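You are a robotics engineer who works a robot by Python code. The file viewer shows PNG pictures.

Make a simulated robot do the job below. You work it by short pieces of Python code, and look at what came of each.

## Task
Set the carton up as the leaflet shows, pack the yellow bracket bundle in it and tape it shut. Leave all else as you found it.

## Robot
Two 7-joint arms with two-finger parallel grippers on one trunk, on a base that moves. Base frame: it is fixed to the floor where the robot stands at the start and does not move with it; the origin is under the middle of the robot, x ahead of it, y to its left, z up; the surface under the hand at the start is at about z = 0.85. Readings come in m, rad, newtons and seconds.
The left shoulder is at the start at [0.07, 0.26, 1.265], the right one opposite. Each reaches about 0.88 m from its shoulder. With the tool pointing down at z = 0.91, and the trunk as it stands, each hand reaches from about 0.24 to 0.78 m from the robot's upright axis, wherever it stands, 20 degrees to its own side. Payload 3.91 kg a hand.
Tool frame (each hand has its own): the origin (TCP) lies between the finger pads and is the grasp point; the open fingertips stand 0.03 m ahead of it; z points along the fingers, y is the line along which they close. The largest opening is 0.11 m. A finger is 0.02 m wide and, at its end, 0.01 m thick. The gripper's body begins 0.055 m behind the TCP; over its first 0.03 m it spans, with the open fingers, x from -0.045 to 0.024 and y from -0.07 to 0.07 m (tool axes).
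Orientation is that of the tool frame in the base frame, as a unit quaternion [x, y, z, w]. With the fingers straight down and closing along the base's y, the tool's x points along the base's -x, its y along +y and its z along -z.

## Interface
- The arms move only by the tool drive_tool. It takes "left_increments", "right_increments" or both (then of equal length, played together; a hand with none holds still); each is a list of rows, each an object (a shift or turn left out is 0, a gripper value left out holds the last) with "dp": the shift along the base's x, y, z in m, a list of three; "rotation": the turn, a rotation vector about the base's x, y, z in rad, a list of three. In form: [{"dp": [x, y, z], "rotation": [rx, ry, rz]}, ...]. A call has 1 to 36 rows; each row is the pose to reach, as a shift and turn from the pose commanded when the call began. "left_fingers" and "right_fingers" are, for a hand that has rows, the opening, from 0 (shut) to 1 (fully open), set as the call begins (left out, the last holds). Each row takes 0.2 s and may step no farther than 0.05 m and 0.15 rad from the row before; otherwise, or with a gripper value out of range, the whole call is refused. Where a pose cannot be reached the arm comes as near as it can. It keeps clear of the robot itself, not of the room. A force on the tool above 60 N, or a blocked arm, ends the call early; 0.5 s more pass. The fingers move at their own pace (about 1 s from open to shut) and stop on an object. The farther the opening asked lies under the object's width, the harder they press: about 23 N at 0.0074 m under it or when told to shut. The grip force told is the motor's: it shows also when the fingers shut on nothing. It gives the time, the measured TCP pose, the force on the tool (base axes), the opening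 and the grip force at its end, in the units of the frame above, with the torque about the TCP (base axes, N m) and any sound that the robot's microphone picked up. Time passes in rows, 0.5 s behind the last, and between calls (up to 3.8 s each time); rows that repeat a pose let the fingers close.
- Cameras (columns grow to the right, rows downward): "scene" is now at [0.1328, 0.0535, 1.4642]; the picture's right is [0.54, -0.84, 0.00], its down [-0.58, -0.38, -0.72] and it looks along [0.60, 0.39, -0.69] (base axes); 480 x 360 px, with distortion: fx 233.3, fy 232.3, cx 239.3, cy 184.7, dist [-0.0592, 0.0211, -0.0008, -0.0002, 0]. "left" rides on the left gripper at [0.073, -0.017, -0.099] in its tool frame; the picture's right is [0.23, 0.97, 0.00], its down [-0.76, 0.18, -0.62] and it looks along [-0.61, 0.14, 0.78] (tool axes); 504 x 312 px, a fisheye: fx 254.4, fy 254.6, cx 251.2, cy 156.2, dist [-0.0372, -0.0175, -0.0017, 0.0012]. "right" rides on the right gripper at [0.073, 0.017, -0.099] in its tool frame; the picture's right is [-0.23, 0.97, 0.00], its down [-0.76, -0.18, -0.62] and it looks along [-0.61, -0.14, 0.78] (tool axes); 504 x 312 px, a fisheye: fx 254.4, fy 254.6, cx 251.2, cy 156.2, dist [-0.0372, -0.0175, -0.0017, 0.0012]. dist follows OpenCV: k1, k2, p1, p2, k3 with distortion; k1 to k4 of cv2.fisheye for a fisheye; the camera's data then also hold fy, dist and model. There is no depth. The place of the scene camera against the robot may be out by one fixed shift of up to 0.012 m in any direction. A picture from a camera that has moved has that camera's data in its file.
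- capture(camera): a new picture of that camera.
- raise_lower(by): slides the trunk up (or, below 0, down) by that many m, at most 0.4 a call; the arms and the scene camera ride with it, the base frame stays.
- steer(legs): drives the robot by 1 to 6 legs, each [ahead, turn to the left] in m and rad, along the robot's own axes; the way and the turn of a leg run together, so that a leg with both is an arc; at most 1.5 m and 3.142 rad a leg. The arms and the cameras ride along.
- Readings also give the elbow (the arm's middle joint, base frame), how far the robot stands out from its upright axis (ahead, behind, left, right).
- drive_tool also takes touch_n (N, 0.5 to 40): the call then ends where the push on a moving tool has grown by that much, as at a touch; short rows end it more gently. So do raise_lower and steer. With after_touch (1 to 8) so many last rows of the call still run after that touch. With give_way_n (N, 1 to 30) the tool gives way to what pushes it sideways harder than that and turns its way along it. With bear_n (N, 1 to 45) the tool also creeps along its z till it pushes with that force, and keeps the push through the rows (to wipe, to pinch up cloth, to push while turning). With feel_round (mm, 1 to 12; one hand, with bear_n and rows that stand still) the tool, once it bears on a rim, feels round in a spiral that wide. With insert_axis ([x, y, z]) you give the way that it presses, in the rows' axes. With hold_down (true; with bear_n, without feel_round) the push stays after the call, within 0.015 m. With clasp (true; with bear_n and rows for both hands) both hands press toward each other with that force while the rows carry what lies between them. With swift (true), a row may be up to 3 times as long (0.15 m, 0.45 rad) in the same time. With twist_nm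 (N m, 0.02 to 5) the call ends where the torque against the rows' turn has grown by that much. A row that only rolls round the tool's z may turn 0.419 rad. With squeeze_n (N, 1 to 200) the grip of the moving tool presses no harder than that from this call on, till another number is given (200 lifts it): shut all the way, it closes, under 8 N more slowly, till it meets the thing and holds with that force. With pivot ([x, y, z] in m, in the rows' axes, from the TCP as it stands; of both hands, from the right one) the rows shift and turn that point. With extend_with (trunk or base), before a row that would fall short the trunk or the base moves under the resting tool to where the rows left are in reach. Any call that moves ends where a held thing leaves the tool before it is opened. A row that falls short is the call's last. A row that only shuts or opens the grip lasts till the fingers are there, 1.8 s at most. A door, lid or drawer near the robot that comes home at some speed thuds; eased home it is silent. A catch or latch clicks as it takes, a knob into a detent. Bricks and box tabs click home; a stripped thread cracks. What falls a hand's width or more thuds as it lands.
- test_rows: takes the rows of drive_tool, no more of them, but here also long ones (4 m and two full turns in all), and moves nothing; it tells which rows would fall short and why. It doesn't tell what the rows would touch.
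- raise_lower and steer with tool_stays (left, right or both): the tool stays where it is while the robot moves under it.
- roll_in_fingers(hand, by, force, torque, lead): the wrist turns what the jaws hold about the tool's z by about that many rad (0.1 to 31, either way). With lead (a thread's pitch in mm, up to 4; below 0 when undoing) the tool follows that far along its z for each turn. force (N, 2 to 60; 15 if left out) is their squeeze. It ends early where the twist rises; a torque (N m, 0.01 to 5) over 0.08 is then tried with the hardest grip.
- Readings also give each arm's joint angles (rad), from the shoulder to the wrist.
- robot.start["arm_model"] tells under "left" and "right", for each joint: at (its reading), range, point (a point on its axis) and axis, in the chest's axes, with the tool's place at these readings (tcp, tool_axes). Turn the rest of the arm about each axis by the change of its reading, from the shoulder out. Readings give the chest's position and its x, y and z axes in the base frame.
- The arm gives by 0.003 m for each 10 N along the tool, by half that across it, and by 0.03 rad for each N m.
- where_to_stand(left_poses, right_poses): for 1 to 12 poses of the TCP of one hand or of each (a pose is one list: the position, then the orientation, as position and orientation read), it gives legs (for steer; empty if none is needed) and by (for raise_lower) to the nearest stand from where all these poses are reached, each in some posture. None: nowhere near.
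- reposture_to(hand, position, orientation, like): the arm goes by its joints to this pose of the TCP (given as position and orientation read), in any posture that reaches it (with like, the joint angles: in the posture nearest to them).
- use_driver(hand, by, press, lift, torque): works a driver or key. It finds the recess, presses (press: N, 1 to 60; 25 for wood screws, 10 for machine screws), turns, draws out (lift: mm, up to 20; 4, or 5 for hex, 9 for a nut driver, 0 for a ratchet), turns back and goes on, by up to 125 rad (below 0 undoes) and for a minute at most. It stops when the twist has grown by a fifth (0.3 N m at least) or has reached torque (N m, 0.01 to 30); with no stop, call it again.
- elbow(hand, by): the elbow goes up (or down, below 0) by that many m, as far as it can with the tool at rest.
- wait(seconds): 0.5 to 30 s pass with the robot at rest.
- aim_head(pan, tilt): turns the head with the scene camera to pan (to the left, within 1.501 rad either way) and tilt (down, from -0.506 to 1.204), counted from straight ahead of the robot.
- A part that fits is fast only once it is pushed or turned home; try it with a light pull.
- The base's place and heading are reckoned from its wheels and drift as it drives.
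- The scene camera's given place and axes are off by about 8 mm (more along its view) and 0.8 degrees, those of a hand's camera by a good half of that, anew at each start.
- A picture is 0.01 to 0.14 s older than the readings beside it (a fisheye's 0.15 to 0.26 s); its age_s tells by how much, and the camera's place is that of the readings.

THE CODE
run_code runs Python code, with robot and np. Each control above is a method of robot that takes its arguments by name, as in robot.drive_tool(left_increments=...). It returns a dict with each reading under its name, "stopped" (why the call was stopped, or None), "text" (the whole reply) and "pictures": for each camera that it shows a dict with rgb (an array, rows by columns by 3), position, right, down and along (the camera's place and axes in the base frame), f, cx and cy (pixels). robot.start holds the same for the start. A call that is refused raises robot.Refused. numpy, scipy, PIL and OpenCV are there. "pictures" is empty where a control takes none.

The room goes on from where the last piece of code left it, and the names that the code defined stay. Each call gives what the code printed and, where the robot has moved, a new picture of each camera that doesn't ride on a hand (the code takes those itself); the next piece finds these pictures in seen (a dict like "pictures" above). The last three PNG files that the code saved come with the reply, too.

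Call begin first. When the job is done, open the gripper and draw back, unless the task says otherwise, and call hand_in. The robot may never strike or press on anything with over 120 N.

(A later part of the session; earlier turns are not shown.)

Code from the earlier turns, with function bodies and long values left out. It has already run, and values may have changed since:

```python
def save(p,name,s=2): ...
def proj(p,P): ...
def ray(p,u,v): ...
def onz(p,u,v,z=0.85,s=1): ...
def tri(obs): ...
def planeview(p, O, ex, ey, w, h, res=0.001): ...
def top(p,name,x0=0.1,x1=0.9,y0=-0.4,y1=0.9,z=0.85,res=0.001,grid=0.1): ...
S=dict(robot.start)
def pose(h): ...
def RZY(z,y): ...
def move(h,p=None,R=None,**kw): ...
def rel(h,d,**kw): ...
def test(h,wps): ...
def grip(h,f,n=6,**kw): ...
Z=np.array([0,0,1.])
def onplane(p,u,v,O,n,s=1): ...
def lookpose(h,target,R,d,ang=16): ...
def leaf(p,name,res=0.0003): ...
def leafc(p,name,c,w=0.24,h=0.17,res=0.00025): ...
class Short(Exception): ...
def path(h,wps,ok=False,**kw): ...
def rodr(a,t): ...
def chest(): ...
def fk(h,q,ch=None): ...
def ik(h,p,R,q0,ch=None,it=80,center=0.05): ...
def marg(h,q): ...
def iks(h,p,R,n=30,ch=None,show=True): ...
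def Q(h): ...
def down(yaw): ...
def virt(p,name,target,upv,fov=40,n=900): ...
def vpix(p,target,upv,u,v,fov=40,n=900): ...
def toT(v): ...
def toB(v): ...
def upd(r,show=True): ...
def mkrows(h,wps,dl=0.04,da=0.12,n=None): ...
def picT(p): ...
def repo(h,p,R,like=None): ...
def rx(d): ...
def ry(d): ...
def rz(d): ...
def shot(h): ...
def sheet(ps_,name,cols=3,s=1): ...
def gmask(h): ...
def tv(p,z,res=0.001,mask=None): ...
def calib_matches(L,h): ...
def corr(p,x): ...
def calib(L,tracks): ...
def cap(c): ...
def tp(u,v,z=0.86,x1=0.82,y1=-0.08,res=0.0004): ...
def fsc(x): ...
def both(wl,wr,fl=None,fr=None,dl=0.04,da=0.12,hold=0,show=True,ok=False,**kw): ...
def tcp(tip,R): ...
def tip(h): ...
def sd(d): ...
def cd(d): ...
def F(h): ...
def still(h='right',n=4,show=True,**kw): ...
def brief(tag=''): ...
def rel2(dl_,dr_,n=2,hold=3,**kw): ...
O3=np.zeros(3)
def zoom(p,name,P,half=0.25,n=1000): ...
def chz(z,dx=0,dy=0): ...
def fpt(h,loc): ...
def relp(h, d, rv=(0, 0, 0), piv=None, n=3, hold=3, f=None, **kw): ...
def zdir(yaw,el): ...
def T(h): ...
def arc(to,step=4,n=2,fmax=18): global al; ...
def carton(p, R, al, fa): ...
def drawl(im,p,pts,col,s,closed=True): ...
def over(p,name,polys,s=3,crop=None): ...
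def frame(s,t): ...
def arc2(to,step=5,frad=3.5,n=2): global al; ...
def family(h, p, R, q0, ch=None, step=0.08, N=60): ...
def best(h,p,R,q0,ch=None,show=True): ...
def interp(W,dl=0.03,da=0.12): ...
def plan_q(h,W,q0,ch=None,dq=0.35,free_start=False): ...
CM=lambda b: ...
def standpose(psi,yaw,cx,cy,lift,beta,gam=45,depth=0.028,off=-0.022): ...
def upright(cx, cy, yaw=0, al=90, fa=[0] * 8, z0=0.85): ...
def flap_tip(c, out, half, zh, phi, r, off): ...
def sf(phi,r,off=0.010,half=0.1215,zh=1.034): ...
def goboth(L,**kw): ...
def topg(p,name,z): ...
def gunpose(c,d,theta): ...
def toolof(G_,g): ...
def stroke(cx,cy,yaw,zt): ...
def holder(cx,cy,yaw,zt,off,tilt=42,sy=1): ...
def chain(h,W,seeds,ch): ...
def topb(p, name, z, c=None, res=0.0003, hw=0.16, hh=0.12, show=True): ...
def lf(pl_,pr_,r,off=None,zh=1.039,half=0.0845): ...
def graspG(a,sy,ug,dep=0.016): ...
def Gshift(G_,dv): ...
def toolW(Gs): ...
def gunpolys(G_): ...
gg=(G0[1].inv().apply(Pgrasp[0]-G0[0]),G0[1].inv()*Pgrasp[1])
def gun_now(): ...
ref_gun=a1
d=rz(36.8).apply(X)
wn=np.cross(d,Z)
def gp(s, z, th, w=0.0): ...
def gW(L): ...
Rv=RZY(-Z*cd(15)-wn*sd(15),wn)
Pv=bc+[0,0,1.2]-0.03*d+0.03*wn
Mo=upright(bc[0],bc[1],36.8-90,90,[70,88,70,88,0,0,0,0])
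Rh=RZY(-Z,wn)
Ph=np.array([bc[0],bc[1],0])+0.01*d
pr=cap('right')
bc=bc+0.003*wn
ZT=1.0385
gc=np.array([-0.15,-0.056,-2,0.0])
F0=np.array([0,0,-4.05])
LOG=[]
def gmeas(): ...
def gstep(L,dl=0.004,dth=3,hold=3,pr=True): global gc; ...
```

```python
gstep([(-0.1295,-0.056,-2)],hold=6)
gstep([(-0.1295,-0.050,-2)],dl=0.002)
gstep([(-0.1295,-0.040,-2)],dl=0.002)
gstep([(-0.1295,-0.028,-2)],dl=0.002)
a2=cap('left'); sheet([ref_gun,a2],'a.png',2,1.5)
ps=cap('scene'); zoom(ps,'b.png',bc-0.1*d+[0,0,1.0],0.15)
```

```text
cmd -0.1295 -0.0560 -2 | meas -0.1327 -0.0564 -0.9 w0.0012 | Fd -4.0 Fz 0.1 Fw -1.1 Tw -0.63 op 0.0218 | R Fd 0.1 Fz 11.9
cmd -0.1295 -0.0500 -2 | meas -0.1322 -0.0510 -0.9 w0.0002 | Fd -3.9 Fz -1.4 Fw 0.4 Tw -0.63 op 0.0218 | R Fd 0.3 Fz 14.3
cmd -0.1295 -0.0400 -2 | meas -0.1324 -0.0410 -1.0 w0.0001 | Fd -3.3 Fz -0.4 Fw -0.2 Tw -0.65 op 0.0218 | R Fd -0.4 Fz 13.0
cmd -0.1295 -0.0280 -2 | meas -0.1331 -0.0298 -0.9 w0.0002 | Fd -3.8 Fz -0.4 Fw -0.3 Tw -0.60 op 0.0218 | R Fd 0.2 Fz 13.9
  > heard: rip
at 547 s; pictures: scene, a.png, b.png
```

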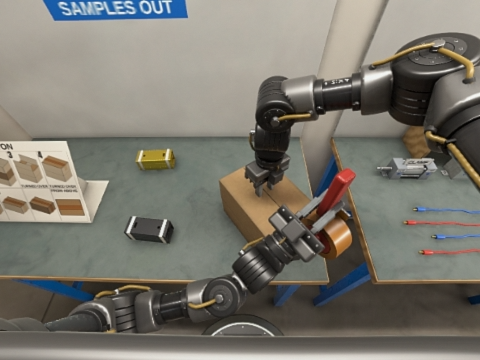

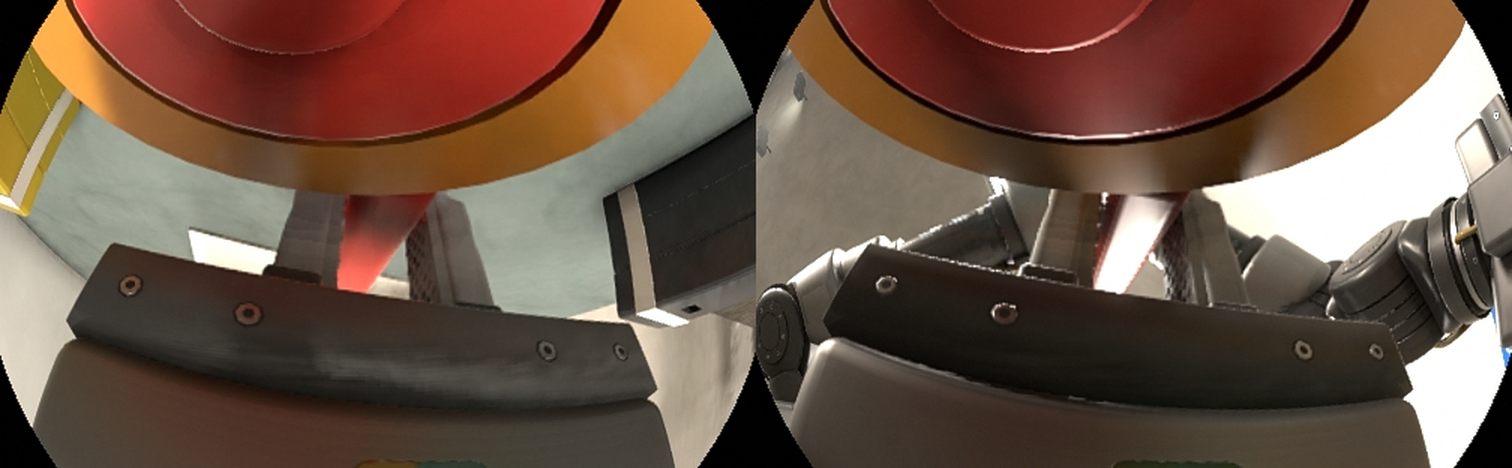

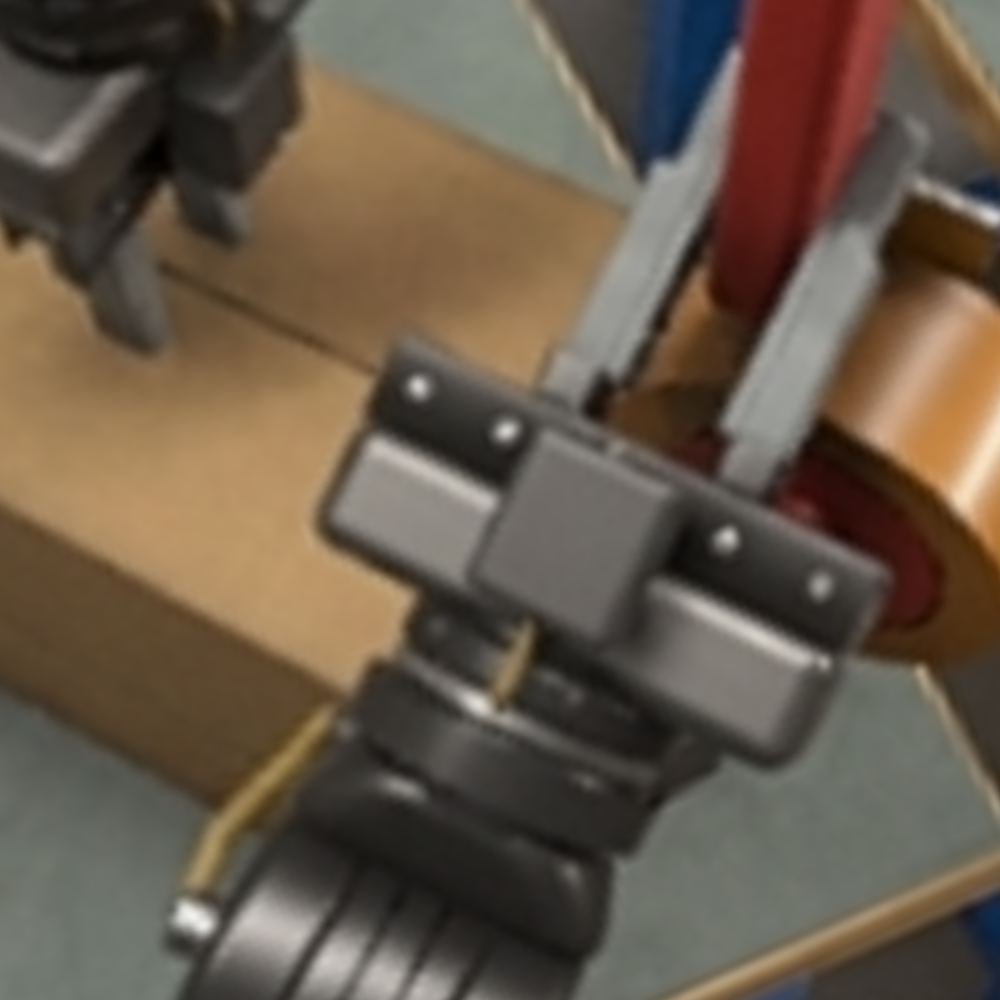

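```python
gstep([(-0.1295,-0.015,-2)],dl=0.002)
gstep([(-0.1295,-0.004,-2)],dl=0.002)
for a in[(-0.1285,0.002,-1),(-0.126,0.007,0),(-0.122,0.0105,0),(-0.116,0.0115,0),(-0.11,0.0115,1)]:
    f=gstep([a],dl=0.002)
    if f[2]>12: break
```

```text
cmd -0.1295 -0.0150 -2 | meas -0.1321 -0.0146 -1.1 w0.0007 | Fd -2.8 Fz 0.1 Fw -0.7 Tw -0.58 op 0.0218 | R Fd -0.5 Fz 14.5
cmd -0.1295 -0.0040 -2 | meas -0.1321 -0.0038 -1.1 w0.0006 | Fd -3.0 Fz -0.1 Fw 0.6 Tw -0.53 op 0.0218 | R Fd 0.6 Fz 13.6
cmd -0.1285 0.0020 -1 | meas -0.1284 0.0030 -1.0 w0.0009 | Fd -2.9 Fz 3.6 Fw -0.0 Tw -0.36 op 0.0218 | R Fd -0.2 Fz 12.7
  > heard: rip
cmd -0.1260 0.0070 0 | meas -0.1242 0.0075 -0.1 w-0.0011 | Fd -0.5 Fz 0.7 Fw 0.1 Tw -0.04 op 0.0218 | R Fd -0.9 Fz 14.1
cmd -0.1220 0.0105 0 | meas -0.1196 0.0113 -0.2 w-0.0012 | Fd -0.2 Fz 1.2 Fw -0.5 Tw 0.03 op 0.0218 | R Fd -1.2 Fz 13.1
cmd -0.1160 0.0115 0 | meas -0.1133 0.0111 -0.3 w0.0006 | Fd 0.1 Fz -0.7 Fw 0.3 Tw 0.11 op 0.0218 | R Fd -0.7 Fz 13.8
cmd -0.1100 0.0115 1 | meas -0.1075 0.0111 0.7 w-0.0020 | Fd 0.2 Fz 0.1 Fw -0.7 Tw 0.08 op 0.0218 | R Fd -0.8 Fz 14.6
at 558 s; pictures: scene
```

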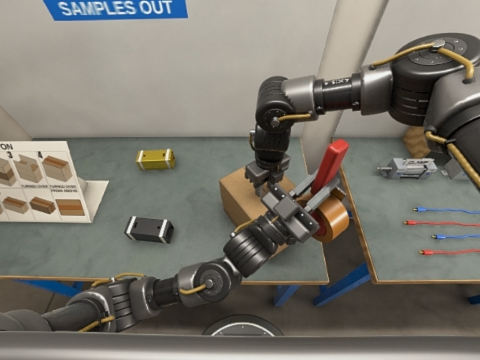

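```python
for i in range(8):
    f=gstep([(gc[0],gc[1]-0.001,gc[2])])
    if f[2]>6: break
f=gstep([(-0.095,gc[1],2)],dl=0.003)
save(cap('right'),'a.png')
ps=cap('scene'); zoom(ps,'b.png',bc-0.1*d+[0,0,1.0],0.15)
```

```text
cmd -0.1100 0.0105 1 | meas -0.1071 0.0112 0.7 w-0.0005 | Fd -0.3 Fz 0.9 Fw 0.4 Tw 0.09 op 0.0218 | R Fd -0.8 Fz 14.3
cmd -0.1100 0.0095 1 | meas -0.1073 0.0123 0.6 w-0.0000 | Fd -0.8 Fz 4.7 Fw -0.2 Tw 0.18 op 0.0218 | R Fd -0.0 Fz 13.1
cmd -0.1100 0.0085 1 | meas -0.1072 0.0123 0.5 w-0.0004 | Fd -1.1 Fz 7.9 Fw 0.4 Tw 0.17 op 0.0218 | R Fd 0.5 Fz 13.6
cmd -0.0950 0.0085 2 | meas -0.0917 0.0113 1.6 w-0.0007 | Fd 0.1 Fz 6.5 Fw 1.0 Tw 0.13 op 0.0218 | R Fd 0.3 Fz 13.1
  > heard: rip
at 563 s; pictures: scene, a.png, b.png
```

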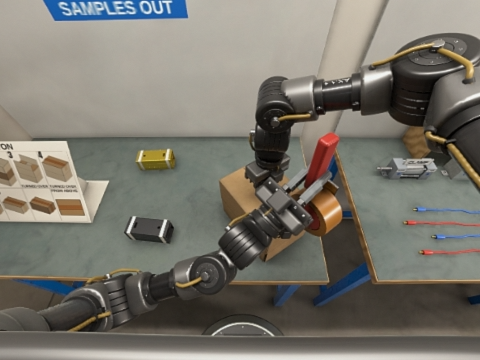

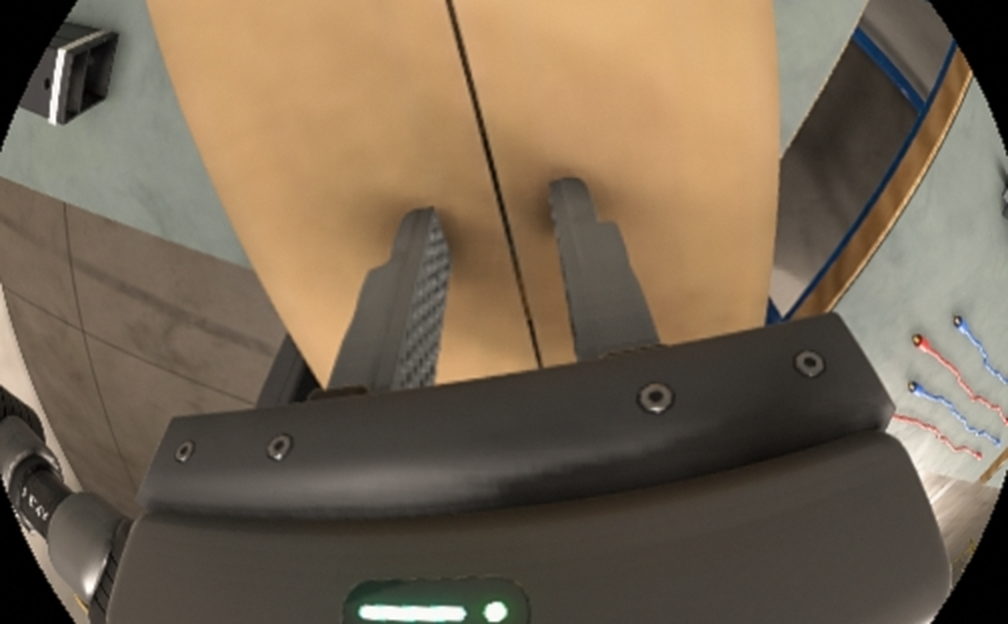

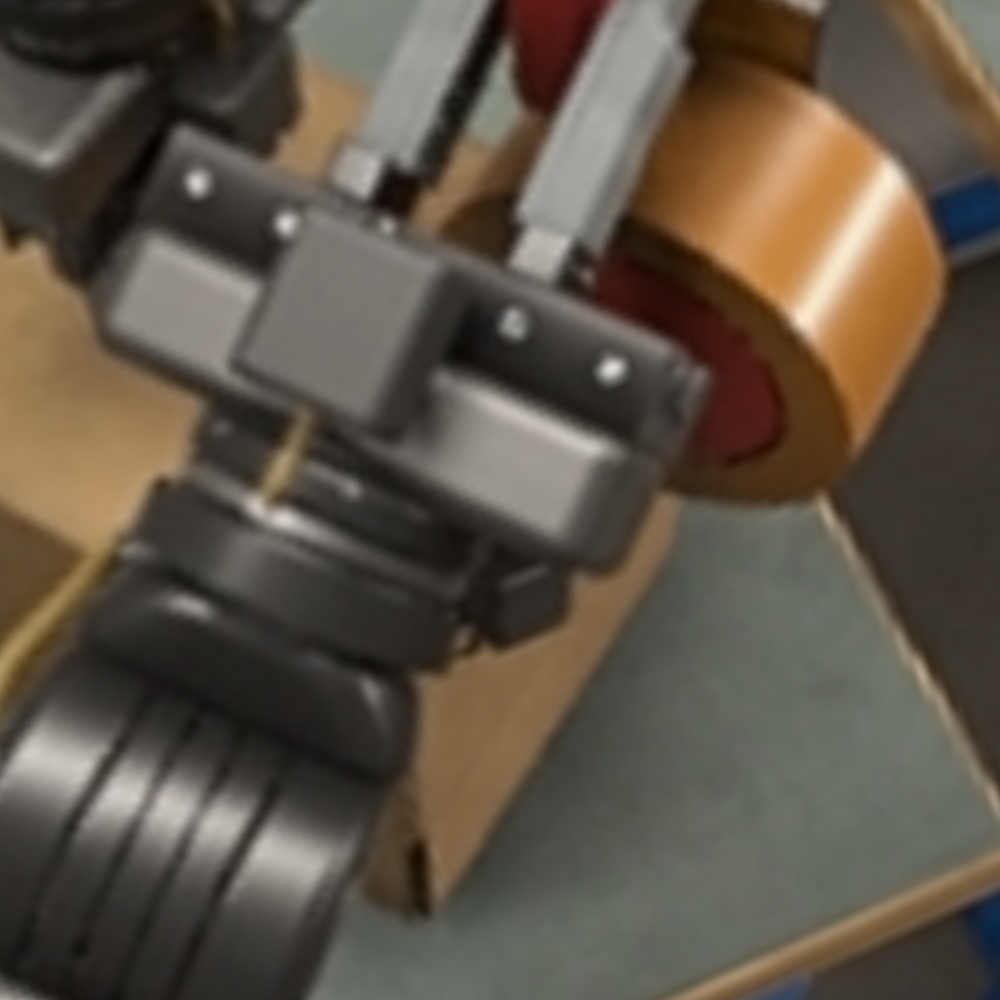

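```python
gstep([(-0.095,gc[1]-0.0007,2)])
rel2(O3,[0,0,0.012],n=4); gstep([gc])
pr0=cap('right')
Rv=RZY(-wn*sd(60)-Z*cd(60)+0.35*d,d)
Pv=bc+[0,0,1.1]-0.13*d+0.15*wn
Wv=[(bc+[0,0,1.13]+0.03*d+0.08*wn,RZY(-wn*sd(25)-Z*cd(25),wn+d)),(bc+[0,0,1.13]+0.18*wn,RZY(-wn*sd(45)-Z*cd(45),d)),(Pv,Rv)]
test('right',Wv)
path('right',Wv,f=1,hold=3,show=False); print(Q('right'))
pr=cap('right'); save(pr,'a.png',3); save(pr0,'b.png')
```

```text
cmd -0.0950 0.0078 2 | meas -0.0921 0.0112 1.7 w0.0002 | Fd -0.0 Fz 8.5 Fw -0.7 Tw 0.31 op 0.0218 | R Fd -0.1 Fz 13.5
cmd -0.0950 0.0078 2 | meas -0.0923 0.0107 1.7 w0.0001 | Fd -0.2 Fz 10.2 Fw -1.0 Tw 0.23 op 0.0218 | R Fd 0.1 Fz -0.1
every row is in reach
[ 1.459  0.909 -2.035  1.511 -0.456  0.937 -2.688]
at 571 s; pictures: scene, a.png, b.png
```

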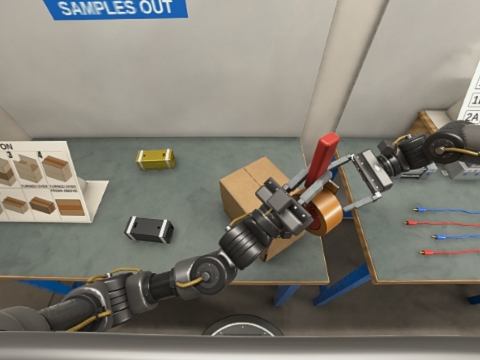

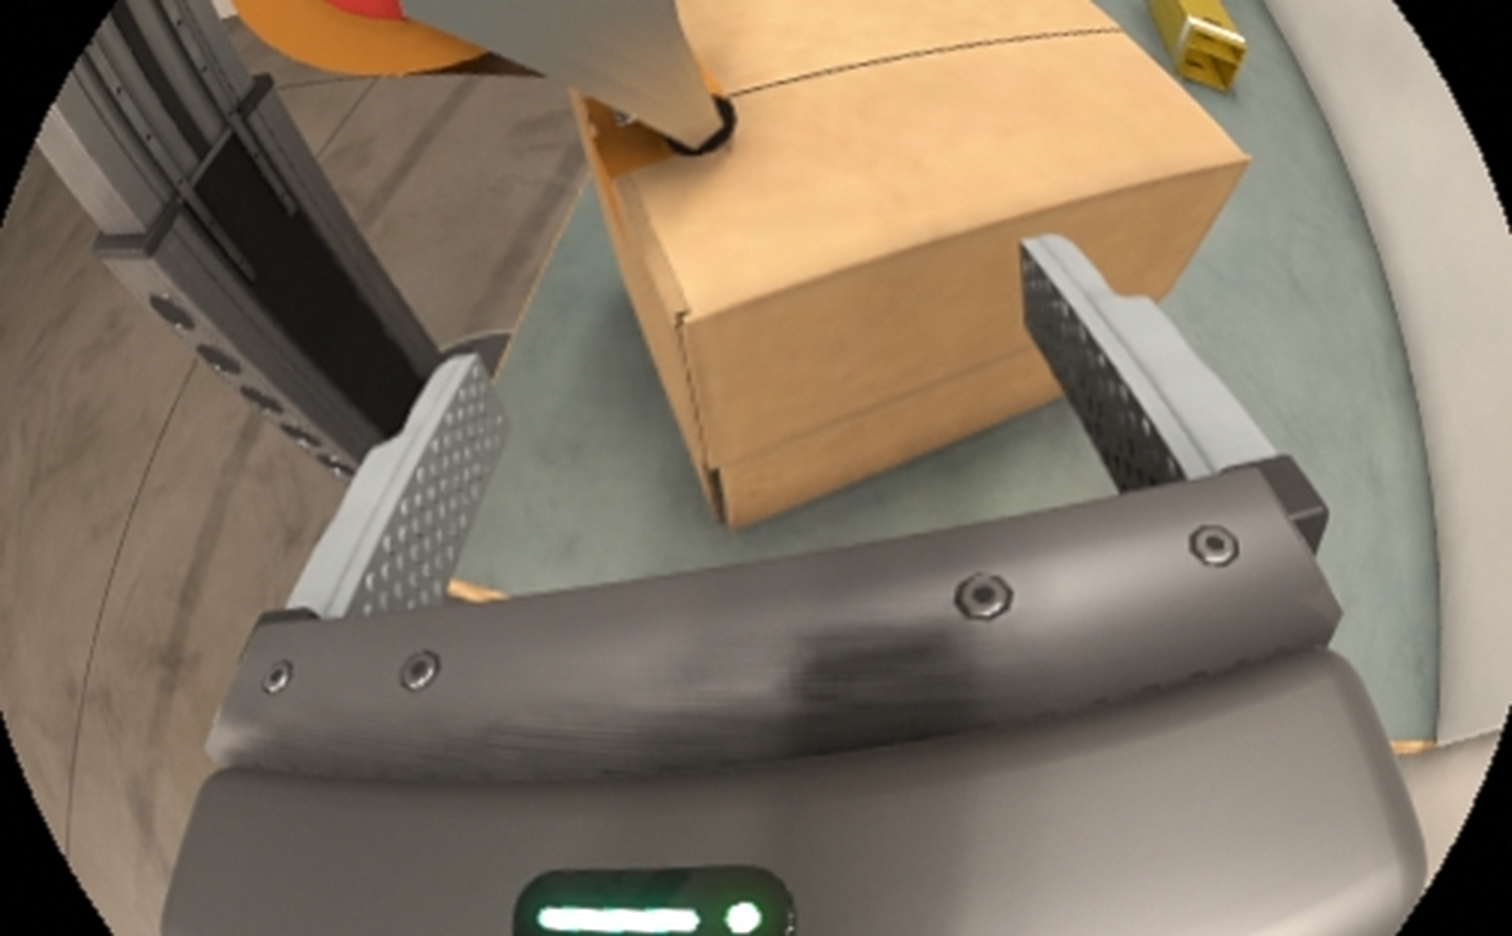

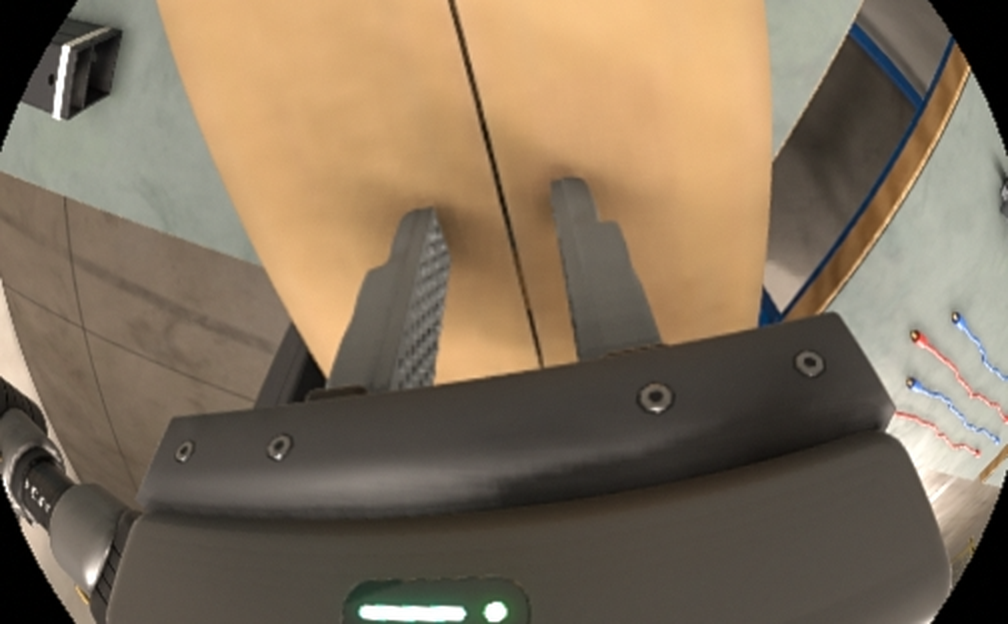

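```python
Rh2=RZY(-wn*sd(45)-Z*cd(45),d)
Ph2=np.array([bc[0],bc[1],0])+0.03*d+0.056*wn
path('right',[(tcp(Ph2+0.06*wn+[0,0,1.11],Rh2),Rh2),(tcp(Ph2+[0,0,1.07],Rh2),Rh2)],f=0.95,show=False)
move('right',tcp(Ph2+[0,0,1.049],Rh2),Rh2,dl=0.006,show=False,hold=3); brief()
for i in range(8):
    if F('right')[2]>9: break
    rel2(O3,[0,0,-0.0015],n=1); brief()
gstep([gc]); print(Q('right'))
pr=cap('right'); save(pr,'a.png'); topb(pr,'b.png',1.039)
```

```text
L [ 0.4149 -0.4086  1.259 ] [-0.1  0.5  6.1] R [ 0.5587 -0.3497  1.0492] [ 0.1 -0.4  0.3] d=0.2611
 L [ 0.4149 -0.4085  1.259 ] [-0.4 -0.4  6.3] R [ 0.5588 -0.3485  1.0477] [-0.3 -0.1 -0.2] d=0.2626
 L [ 0.4151 -0.4085  1.2591] [ 0.3 -0.3  5.2] R [ 0.5589 -0.3486  1.0466] [ 0.3  0.5 -0.2] d=0.2635
 L [ 0.4149 -0.4085  1.259 ] [ 0.5 -0.   5.3] R [ 0.5588 -0.3486  1.0464] [1.1 0.2 1.6] d=0.2636
 L [ 0.4148 -0.4082  1.259 ] [-0.2 -1.7  5.3] R [ 0.5588 -0.3486  1.0463] [1.4 1.7 5. ] d=0.2637
 L [ 0.4144 -0.408   1.2573] [ 1.4 -0.2  4.7] R [ 0.5592 -0.3501  1.0454] [0.6 0.9 9.1] d=0.2631
cmd -0.0950 0.0078 2 | meas -0.0912 0.0091 1.4 w0.0008 | Fd 0.6 Fz 8.2 Fw 0.5 Tw 0.42 op 0.0218 | R Fd -0.9 Fz 9.1
[ 1.531  0.232 -2.248  0.981 -0.592  1.075 -2.651]
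at 580 s; pictures: scene, a.png, b.png
```

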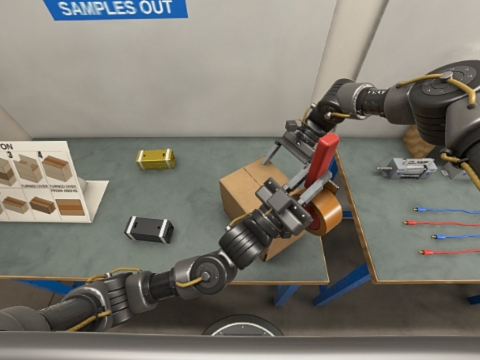

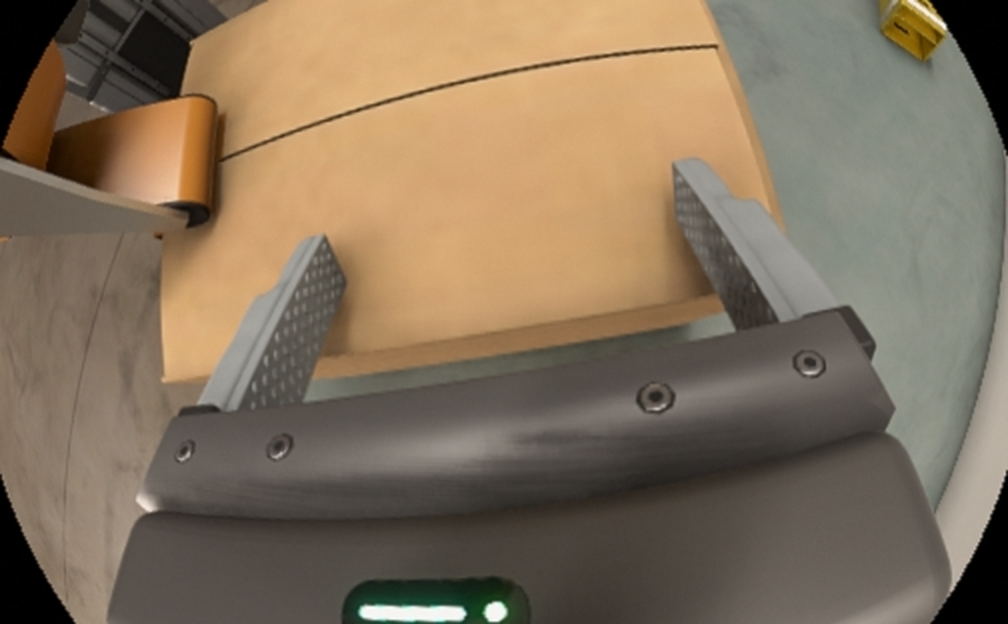

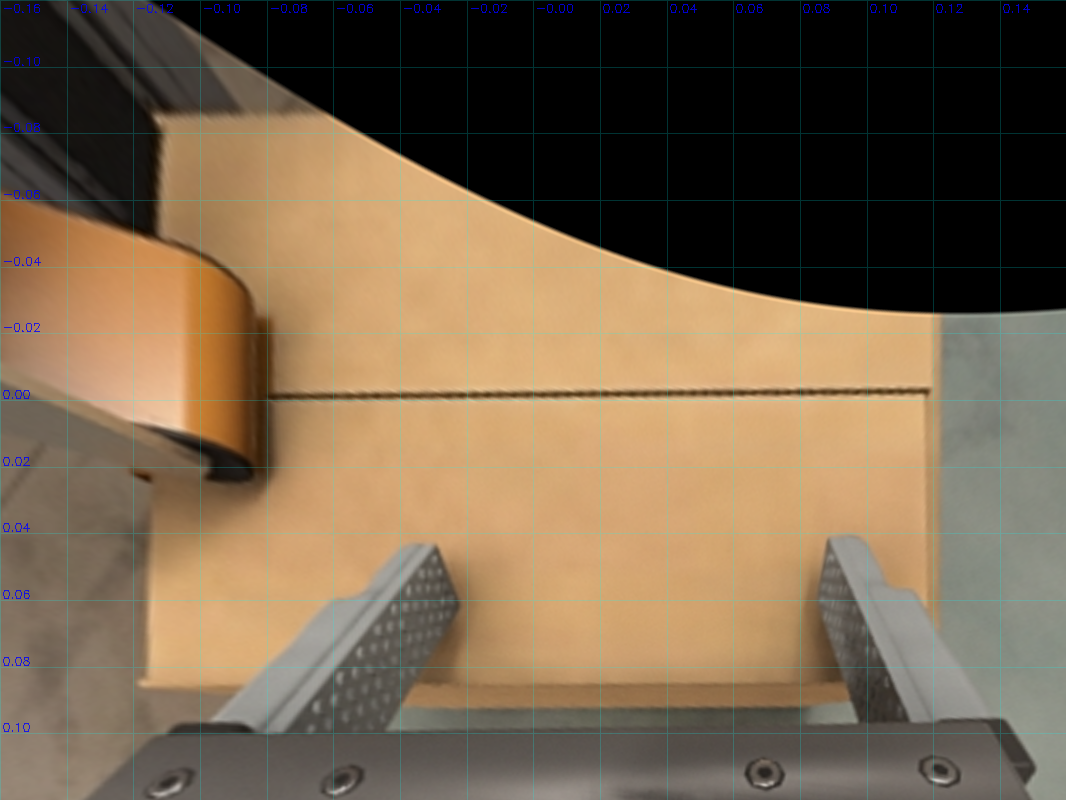

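```python
def lever(th): return 0.19*sd(th)-0.035*cd(th)
def roll_top(s1,th1,w1,ft=7,step=0.015):
    s0,th0,w0=gc[0],gc[2],gc[3]; n=int(np.ceil(abs(s1-s0)/step)); f=F('left')-F0
    for i in range(1,n+1):
        t=i/n; th=th0+(th1-th0)*t; comp=lambda a:(0.3+30*lever(a)**2)*1e-3
        dz=np.clip((f[2]-ft)*comp(th)*0.6,-0.0015,0.0015)-(comp(th)-comp(gc[2]))*ft
        f=gstep([(s0+(s1-s0)*t,gc[1]+dz,th,w0+(w1-w0)*t)],dl=0.004)
        if f[2]>16 or abs(f@d)>8: break
roll_top(0.01,24,-0.001)
a1=cap('right')
roll_top(0.108,48,-0.002)
a2=cap('right'); sheet([a1,a2],'a.png',1,2)
```

```text
cmd -0.0800 0.0081 5 | meas -0.0775 0.0085 4.8 w-0.0001 | Fd -1.7 Fz 9.2 Fw 0.3 Tw 0.07 op 0.0218 | R Fd -0.2 Fz 8.4
cmd -0.0650 0.0086 8 | meas -0.0636 0.0115 8.2 w0.0001 | Fd -0.5 Fz 8.8 Fw 1.0 Tw 0.04 op 0.0218 | R Fd 0.4 Fz 9.6
  > heard: rip
cmd -0.0500 0.0089 11 | meas -0.0477 0.0109 11.4 w0.0001 | Fd 0.2 Fz 7.2 Fw -0.0 Tw 0.02 op 0.0218 | R Fd 0.5 Fz 8.3
  > heard: rip
cmd -0.0350 0.0089 15 | meas -0.0319 0.0114 14.7 w0.0002 | Fd -0.8 Fz 6.8 Fw 0.2 Tw -0.01 op 0.0218 | R Fd -0.5 Fz 8.9
  > heard: rip
cmd -0.0200 0.0088 18 | meas -0.0188 0.0108 17.9 w0.0002 | Fd -0.6 Fz 5.5 Fw -0.1 Tw -0.10 op 0.0218 | R Fd -0.7 Fz 8.2
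cmd -0.0050 0.0083 21 | meas -0.0044 0.0099 21.2 w-0.0001 | Fd 0.2 Fz 8.2 Fw -1.1 Tw -0.32 op 0.0218 | R Fd -0.1 Fz 8.8
  > heard: rip
cmd 0.0100 0.0084 24 | meas 0.0106 0.0104 24.2 w-0.0008 | Fd 0.1 Fz 6.2 Fw -0.5 Tw -0.15 op 0.0218 | R Fd 0.4 Fz 8.7
  > heard: rip
cmd 0.0240 0.0080 27 | meas 0.0239 0.0102 28.0 w-0.0010 | Fd -1.3 Fz 6.8 Fw 1.0 Tw -0.38 op 0.0218 | R Fd 0.4 Fz 8.8
  > heard: rip
cmd 0.0380 0.0076 31 | meas 0.0371 0.0104 31.5 w0.0006 | Fd -1.3 Fz 7.2 Fw 0.3 Tw -0.40 op 0.0218 | R Fd 0.1 Fz 9.1
cmd 0.0520 0.0074 34 | meas 0.0511 0.0093 35.2 w-0.0021 | Fd -1.1 Fz 7.9 Fw -0.5 Tw -0.46 op 0.0218 | R Fd -0.0 Fz 9.2
  > heard: rip
cmd 0.0660 0.0073 38 | meas 0.0672 0.0097 38.2 w-0.0019 | Fd -1.2 Fz 6.8 Fw -0.5 Tw -0.42 op 0.0218 | R Fd 0.4 Fz 9.3
  > heard: rip
cmd 0.0800 0.0068 41 | meas 0.0803 0.0099 41.8 w-0.0020 | Fd -0.1 Fz 5.6 Fw -1.0 Tw -0.48 op 0.0218 | R Fd -0.2 Fz 8.7
cmd 0.0940 0.0058 45 | meas 0.0936 0.0083 45.4 w-0.0019 | Fd -1.3 Fz 5.8 Fw 1.3 Tw -0.57 op 0.0218 | R Fd 0.2 Fz 9.8
  > heard: rip
cmd 0.1080 0.0048 48 | meas 0.1066 0.0085 49.2 w-0.0013 | Fd -0.8 Fz 7.3 Fw 0.1 Tw -0.78 op 0.0218 | R Fd -0.4 Fz 8.8
  > heard: rip
at 601 s; pictures: scene, a.png
```

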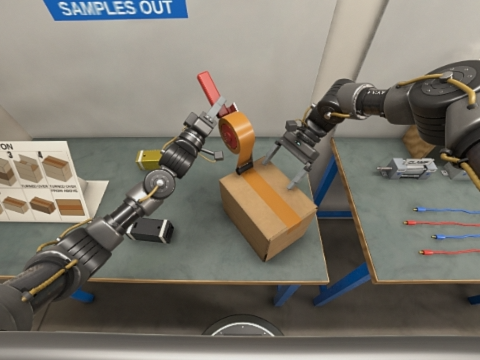

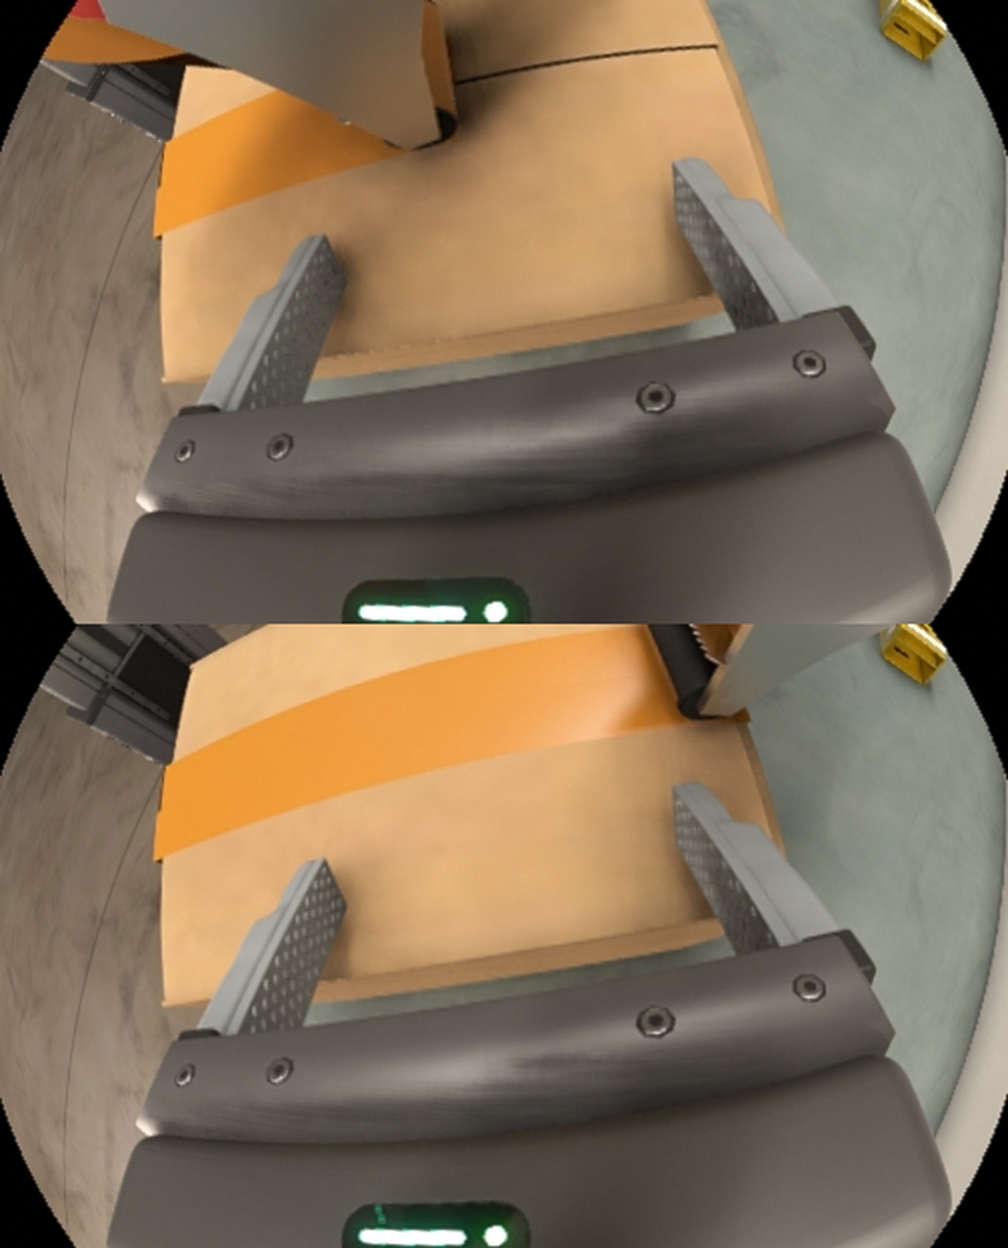

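```python
for a in[(0.117,0.0055,51),(0.123,0.0045,53),(0.128,0.001,55),(0.1305,-0.004,55),(0.131,-0.010,55)]:
    f=gstep([a],dl=0.002)
    if np.linalg.norm(f)>12: break
a1=cap('right')
def roll_down(z1,th,ft=3.5,step=0.01):
    f=F('left')-F0
    while gc[1]>z1+1e-6:
        f=gstep([(gc[0]+np.clip((f@d-ft)*0.0006,-0.002,0.002),max(z1,gc[1]-step),th)],dl=0.003)
        if np.linalg.norm(f)>12: break
roll_down(-0.04,55)
a2=cap('right'); sheet([a1,a2],'a.png',1,2)
```

```text
cmd 0.1170 0.0055 51 | meas 0.1171 0.0080 52.0 w-0.0025 | Fd 0.0 Fz 5.3 Fw -0.1 Tw -0.38 op 0.0219 | R Fd -0.5 Fz 9.7
cmd 0.1230 0.0045 53 | meas 0.1229 0.0083 54.1 w-0.0013 | Fd 1.3 Fz 6.8 Fw 0.7 Tw -0.57 op 0.0219 | R Fd 0.4 Fz 9.8
cmd 0.1280 0.0010 55 | meas 0.1332 0.0014 54.7 w-0.0019 | Fd 3.9 Fz 6.0 Fw -0.4 Tw 0.12 op 0.0220 | R Fd -0.6 Fz 9.8
cmd 0.1305 -0.0040 55 | meas 0.1349 -0.0061 54.0 w-0.0024 | Fd 2.8 Fz -0.6 Fw 0.4 Tw 0.68 op 0.0220 | R Fd -0.1 Fz 9.9
  > heard: rip
cmd 0.1310 -0.0100 55 | meas 0.1354 -0.0121 54.3 w-0.0022 | Fd 1.8 Fz -0.3 Fw -0.1 Tw 0.55 op 0.0220 | R Fd 0.2 Fz 11.1
cmd 0.1300 -0.0200 55 | meas 0.1348 -0.0232 54.0 w-0.0028 | Fd 3.2 Fz 0.2 Fw 0.3 Tw 0.65 op 0.0220 | R Fd -1.4 Fz 10.3
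cmd 0.1298 -0.0300 55 | meas 0.1364 -0.0329 54.0 w-0.0016 | Fd 3.0 Fz -0.5 Fw 0.0 Tw 0.64 op 0.0220 | R Fd 0.1 Fz 10.0
cmd 0.1295 -0.0400 55 | meas 0.1366 -0.0424 54.0 w-0.0006 | Fd 3.1 Fz -0.1 Fw 0.2 Tw 0.70 op 0.0220 | R Fd -1.2 Fz 11.0
at 613 s; pictures: scene, a.png
```

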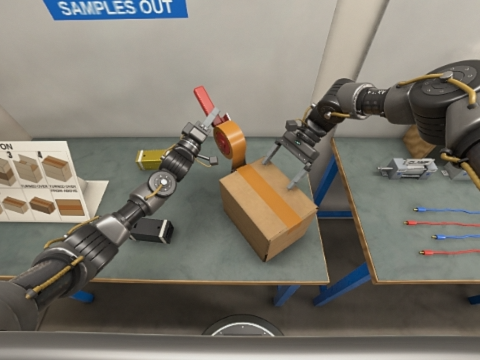

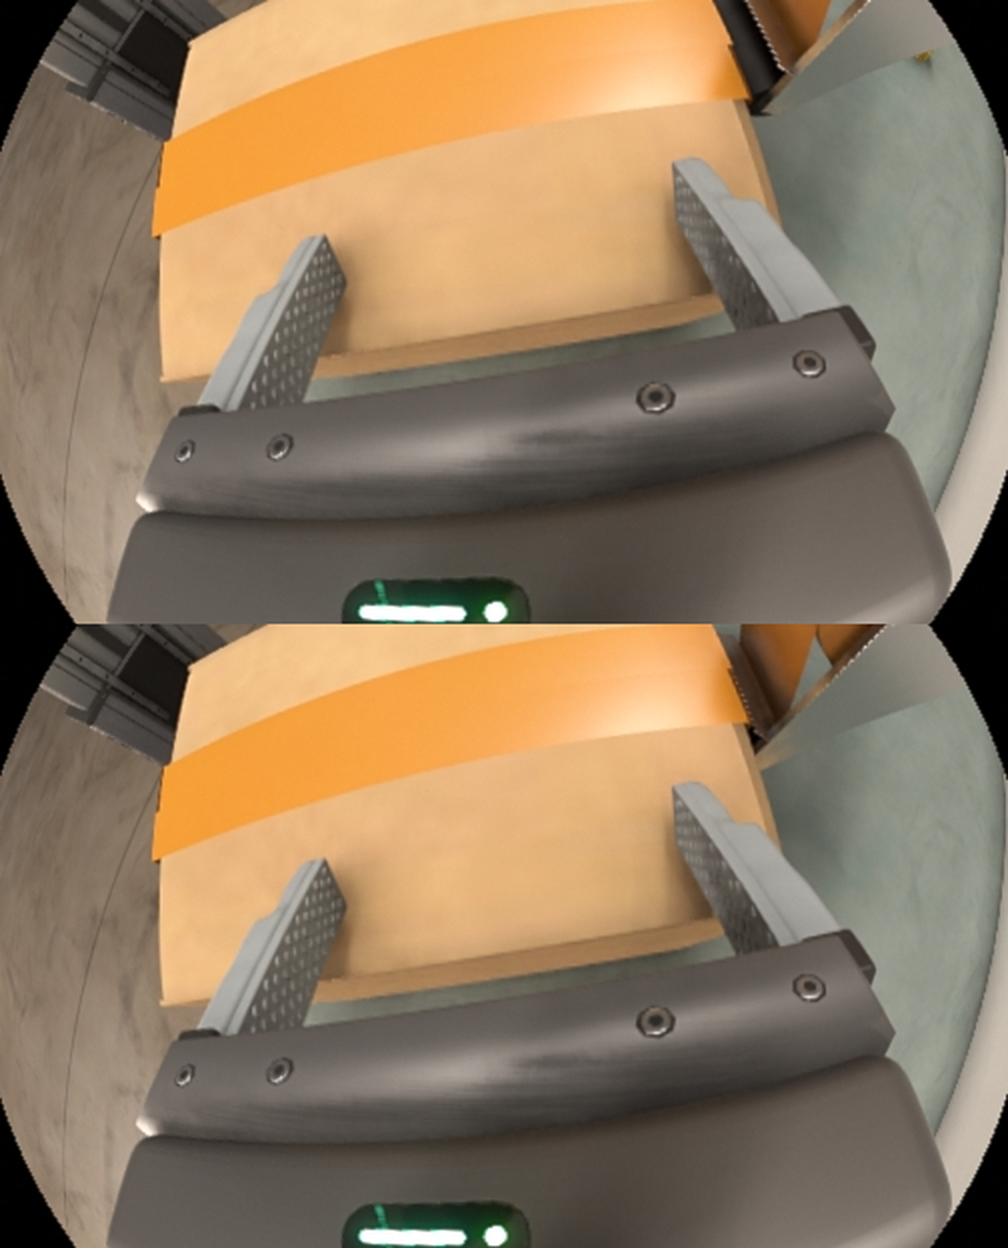

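```python
roll_down(-0.068,55)
for th in(50,46,43,40,38,36):
    f=gstep([(gc[0],gc[1],th)],dth=2)
    if np.linalg.norm(f)>8: break
a2=cap('right'); save(a2,'a.png')
ps=cap('scene'); zoom(ps,'b.png',bc+0.1*d+[0,0,1.03],0.15)
```

```text
cmd 0.1293 -0.0500 55 | meas 0.1356 -0.0526 54.0 w-0.0014 | Fd 2.4 Fz 0.2 Fw 0.2 Tw 0.65 op 0.0220 | R Fd 0.0 Fz 10.3
cmd 0.1286 -0.0600 55 | meas 0.1363 -0.0618 53.7 w-0.0033 | Fd 4.2 Fz 0.5 Fw -0.7 Tw 0.79 op 0.0220 | R Fd -0.3 Fz 10.8
cmd 0.1290 -0.0680 55 | meas 0.1349 -0.0704 53.9 w-0.0012 | Fd 3.0 Fz 0.6 Fw -0.5 Tw 0.74 op 0.0220 | R Fd -0.9 Fz 10.6
cmd 0.1290 -0.0680 50 | meas 0.1342 -0.0706 48.9 w-0.0022 | Fd 2.8 Fz -0.7 Fw 0.6 Tw 0.77 op 0.0220 | R Fd -0.8 Fz 10.8
cmd 0.1290 -0.0680 46 | meas 0.1361 -0.0706 44.9 w-0.0011 | Fd 2.7 Fz 0.4 Fw -0.3 Tw 0.73 op 0.0220 | R Fd -0.4 Fz 10.5
cmd 0.1290 -0.0680 43 | meas 0.1362 -0.0695 42.0 w-0.0020 | Fd 5.0 Fz 1.4 Fw 0.1 Tw 0.66 op 0.0220 | R Fd -0.2 Fz 10.2
cmd 0.1290 -0.0680 40 | meas 0.1367 -0.0683 39.2 w-0.0013 | Fd 5.5 Fz 3.2 Fw 0.0 Tw 0.49 op 0.0220 | R Fd -0.6 Fz 10.5
cmd 0.1290 -0.0680 38 | meas 0.1366 -0.0682 37.2 w-0.0037 | Fd 4.2 Fz 2.8 Fw -0.5 Tw 0.44 op 0.0220 | R Fd -0.6 Fz 10.9
cmd 0.1290 -0.0680 36 | meas 0.1347 -0.0684 35.3 w-0.0030 | Fd 5.4 Fz 3.2 Fw -0.7 Tw 0.47 op 0.0218 | R Fd 0.1 Fz 10.0
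at 624 s; pictures: scene, a.png, b.png
```

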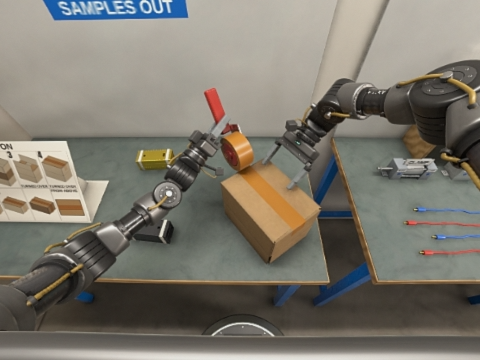

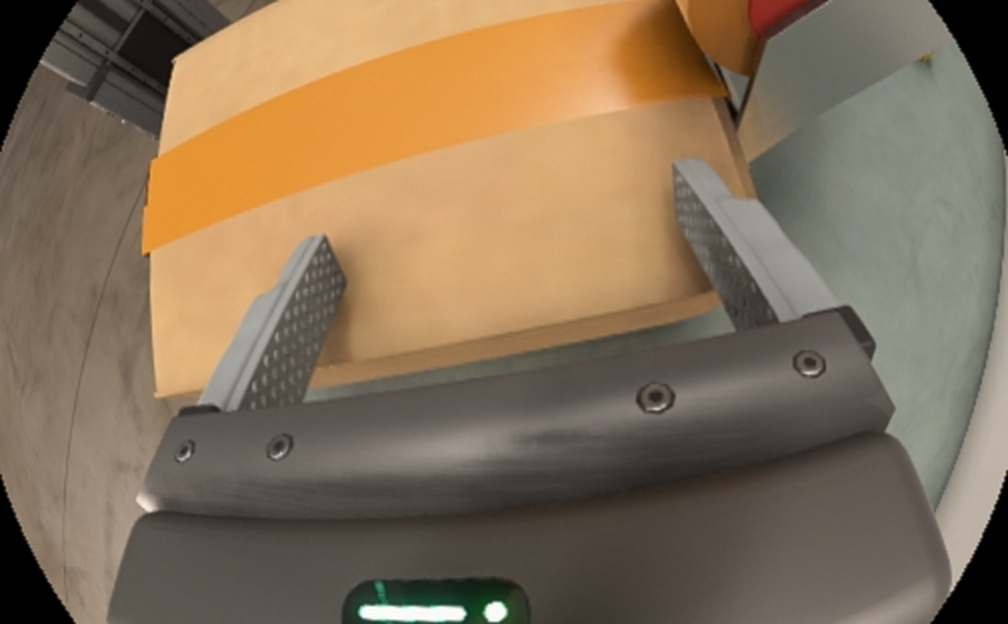

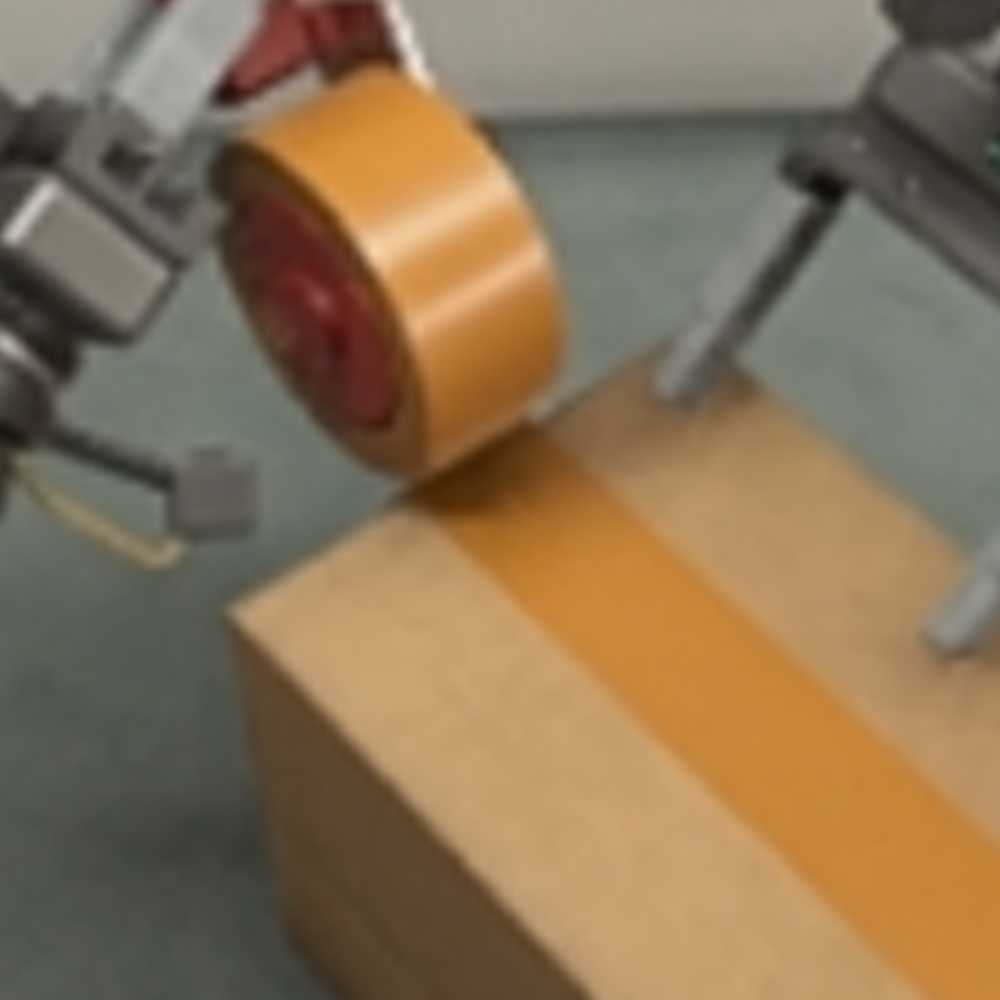

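```python
rel2(O3,[0,0,-0.0015],n=1); brief()
def bl(th): return np.array([0.0132*sd(th)-0.0256*cd(th),0.0132*cd(th)+0.0256*sd(th)])
for th in(33,30,27):
    v=gc[:2]+bl(gc[2])-bl(th)
    f=gstep([(v[0],v[1],th)],dth=1.5)
    if np.linalg.norm(f)>9: break
a2=cap('right'); save(a2,'a.png')
ps=cap('scene'); zoom(ps,'b.png',bc+0.1*d+[0,0,1.03],0.15)
```

```text
L [ 0.6913 -0.1976  1.1609] [ 3.7  3.5 -1.1] R [ 0.5609 -0.3497  1.0457] [ 0.3  1.3 12.1] d=0.2311
cmd 0.1303 -0.0673 33 | meas 0.1377 -0.0665 32.0 w-0.0032 | Fd 5.1 Fz 5.0 Fw -0.7 Tw 0.36 op 0.0218 | R Fd 0.9 Fz 12.5
cmd 0.1316 -0.0665 30 | meas 0.1403 -0.0659 29.0 w-0.0032 | Fd 7.1 Fz 5.0 Fw -0.9 Tw 0.56 op 0.0218 | R Fd 0.5 Fz 12.1
cmd 0.1329 -0.0657 27 | meas 0.1435 -0.0638 25.8 w-0.0029 | Fd 7.4 Fz 6.2 Fw -1.6 Tw 0.64 op 0.0218 | R Fd -0.1 Fz 12.2
at 629 s; pictures: scene, a.png, b.png
```

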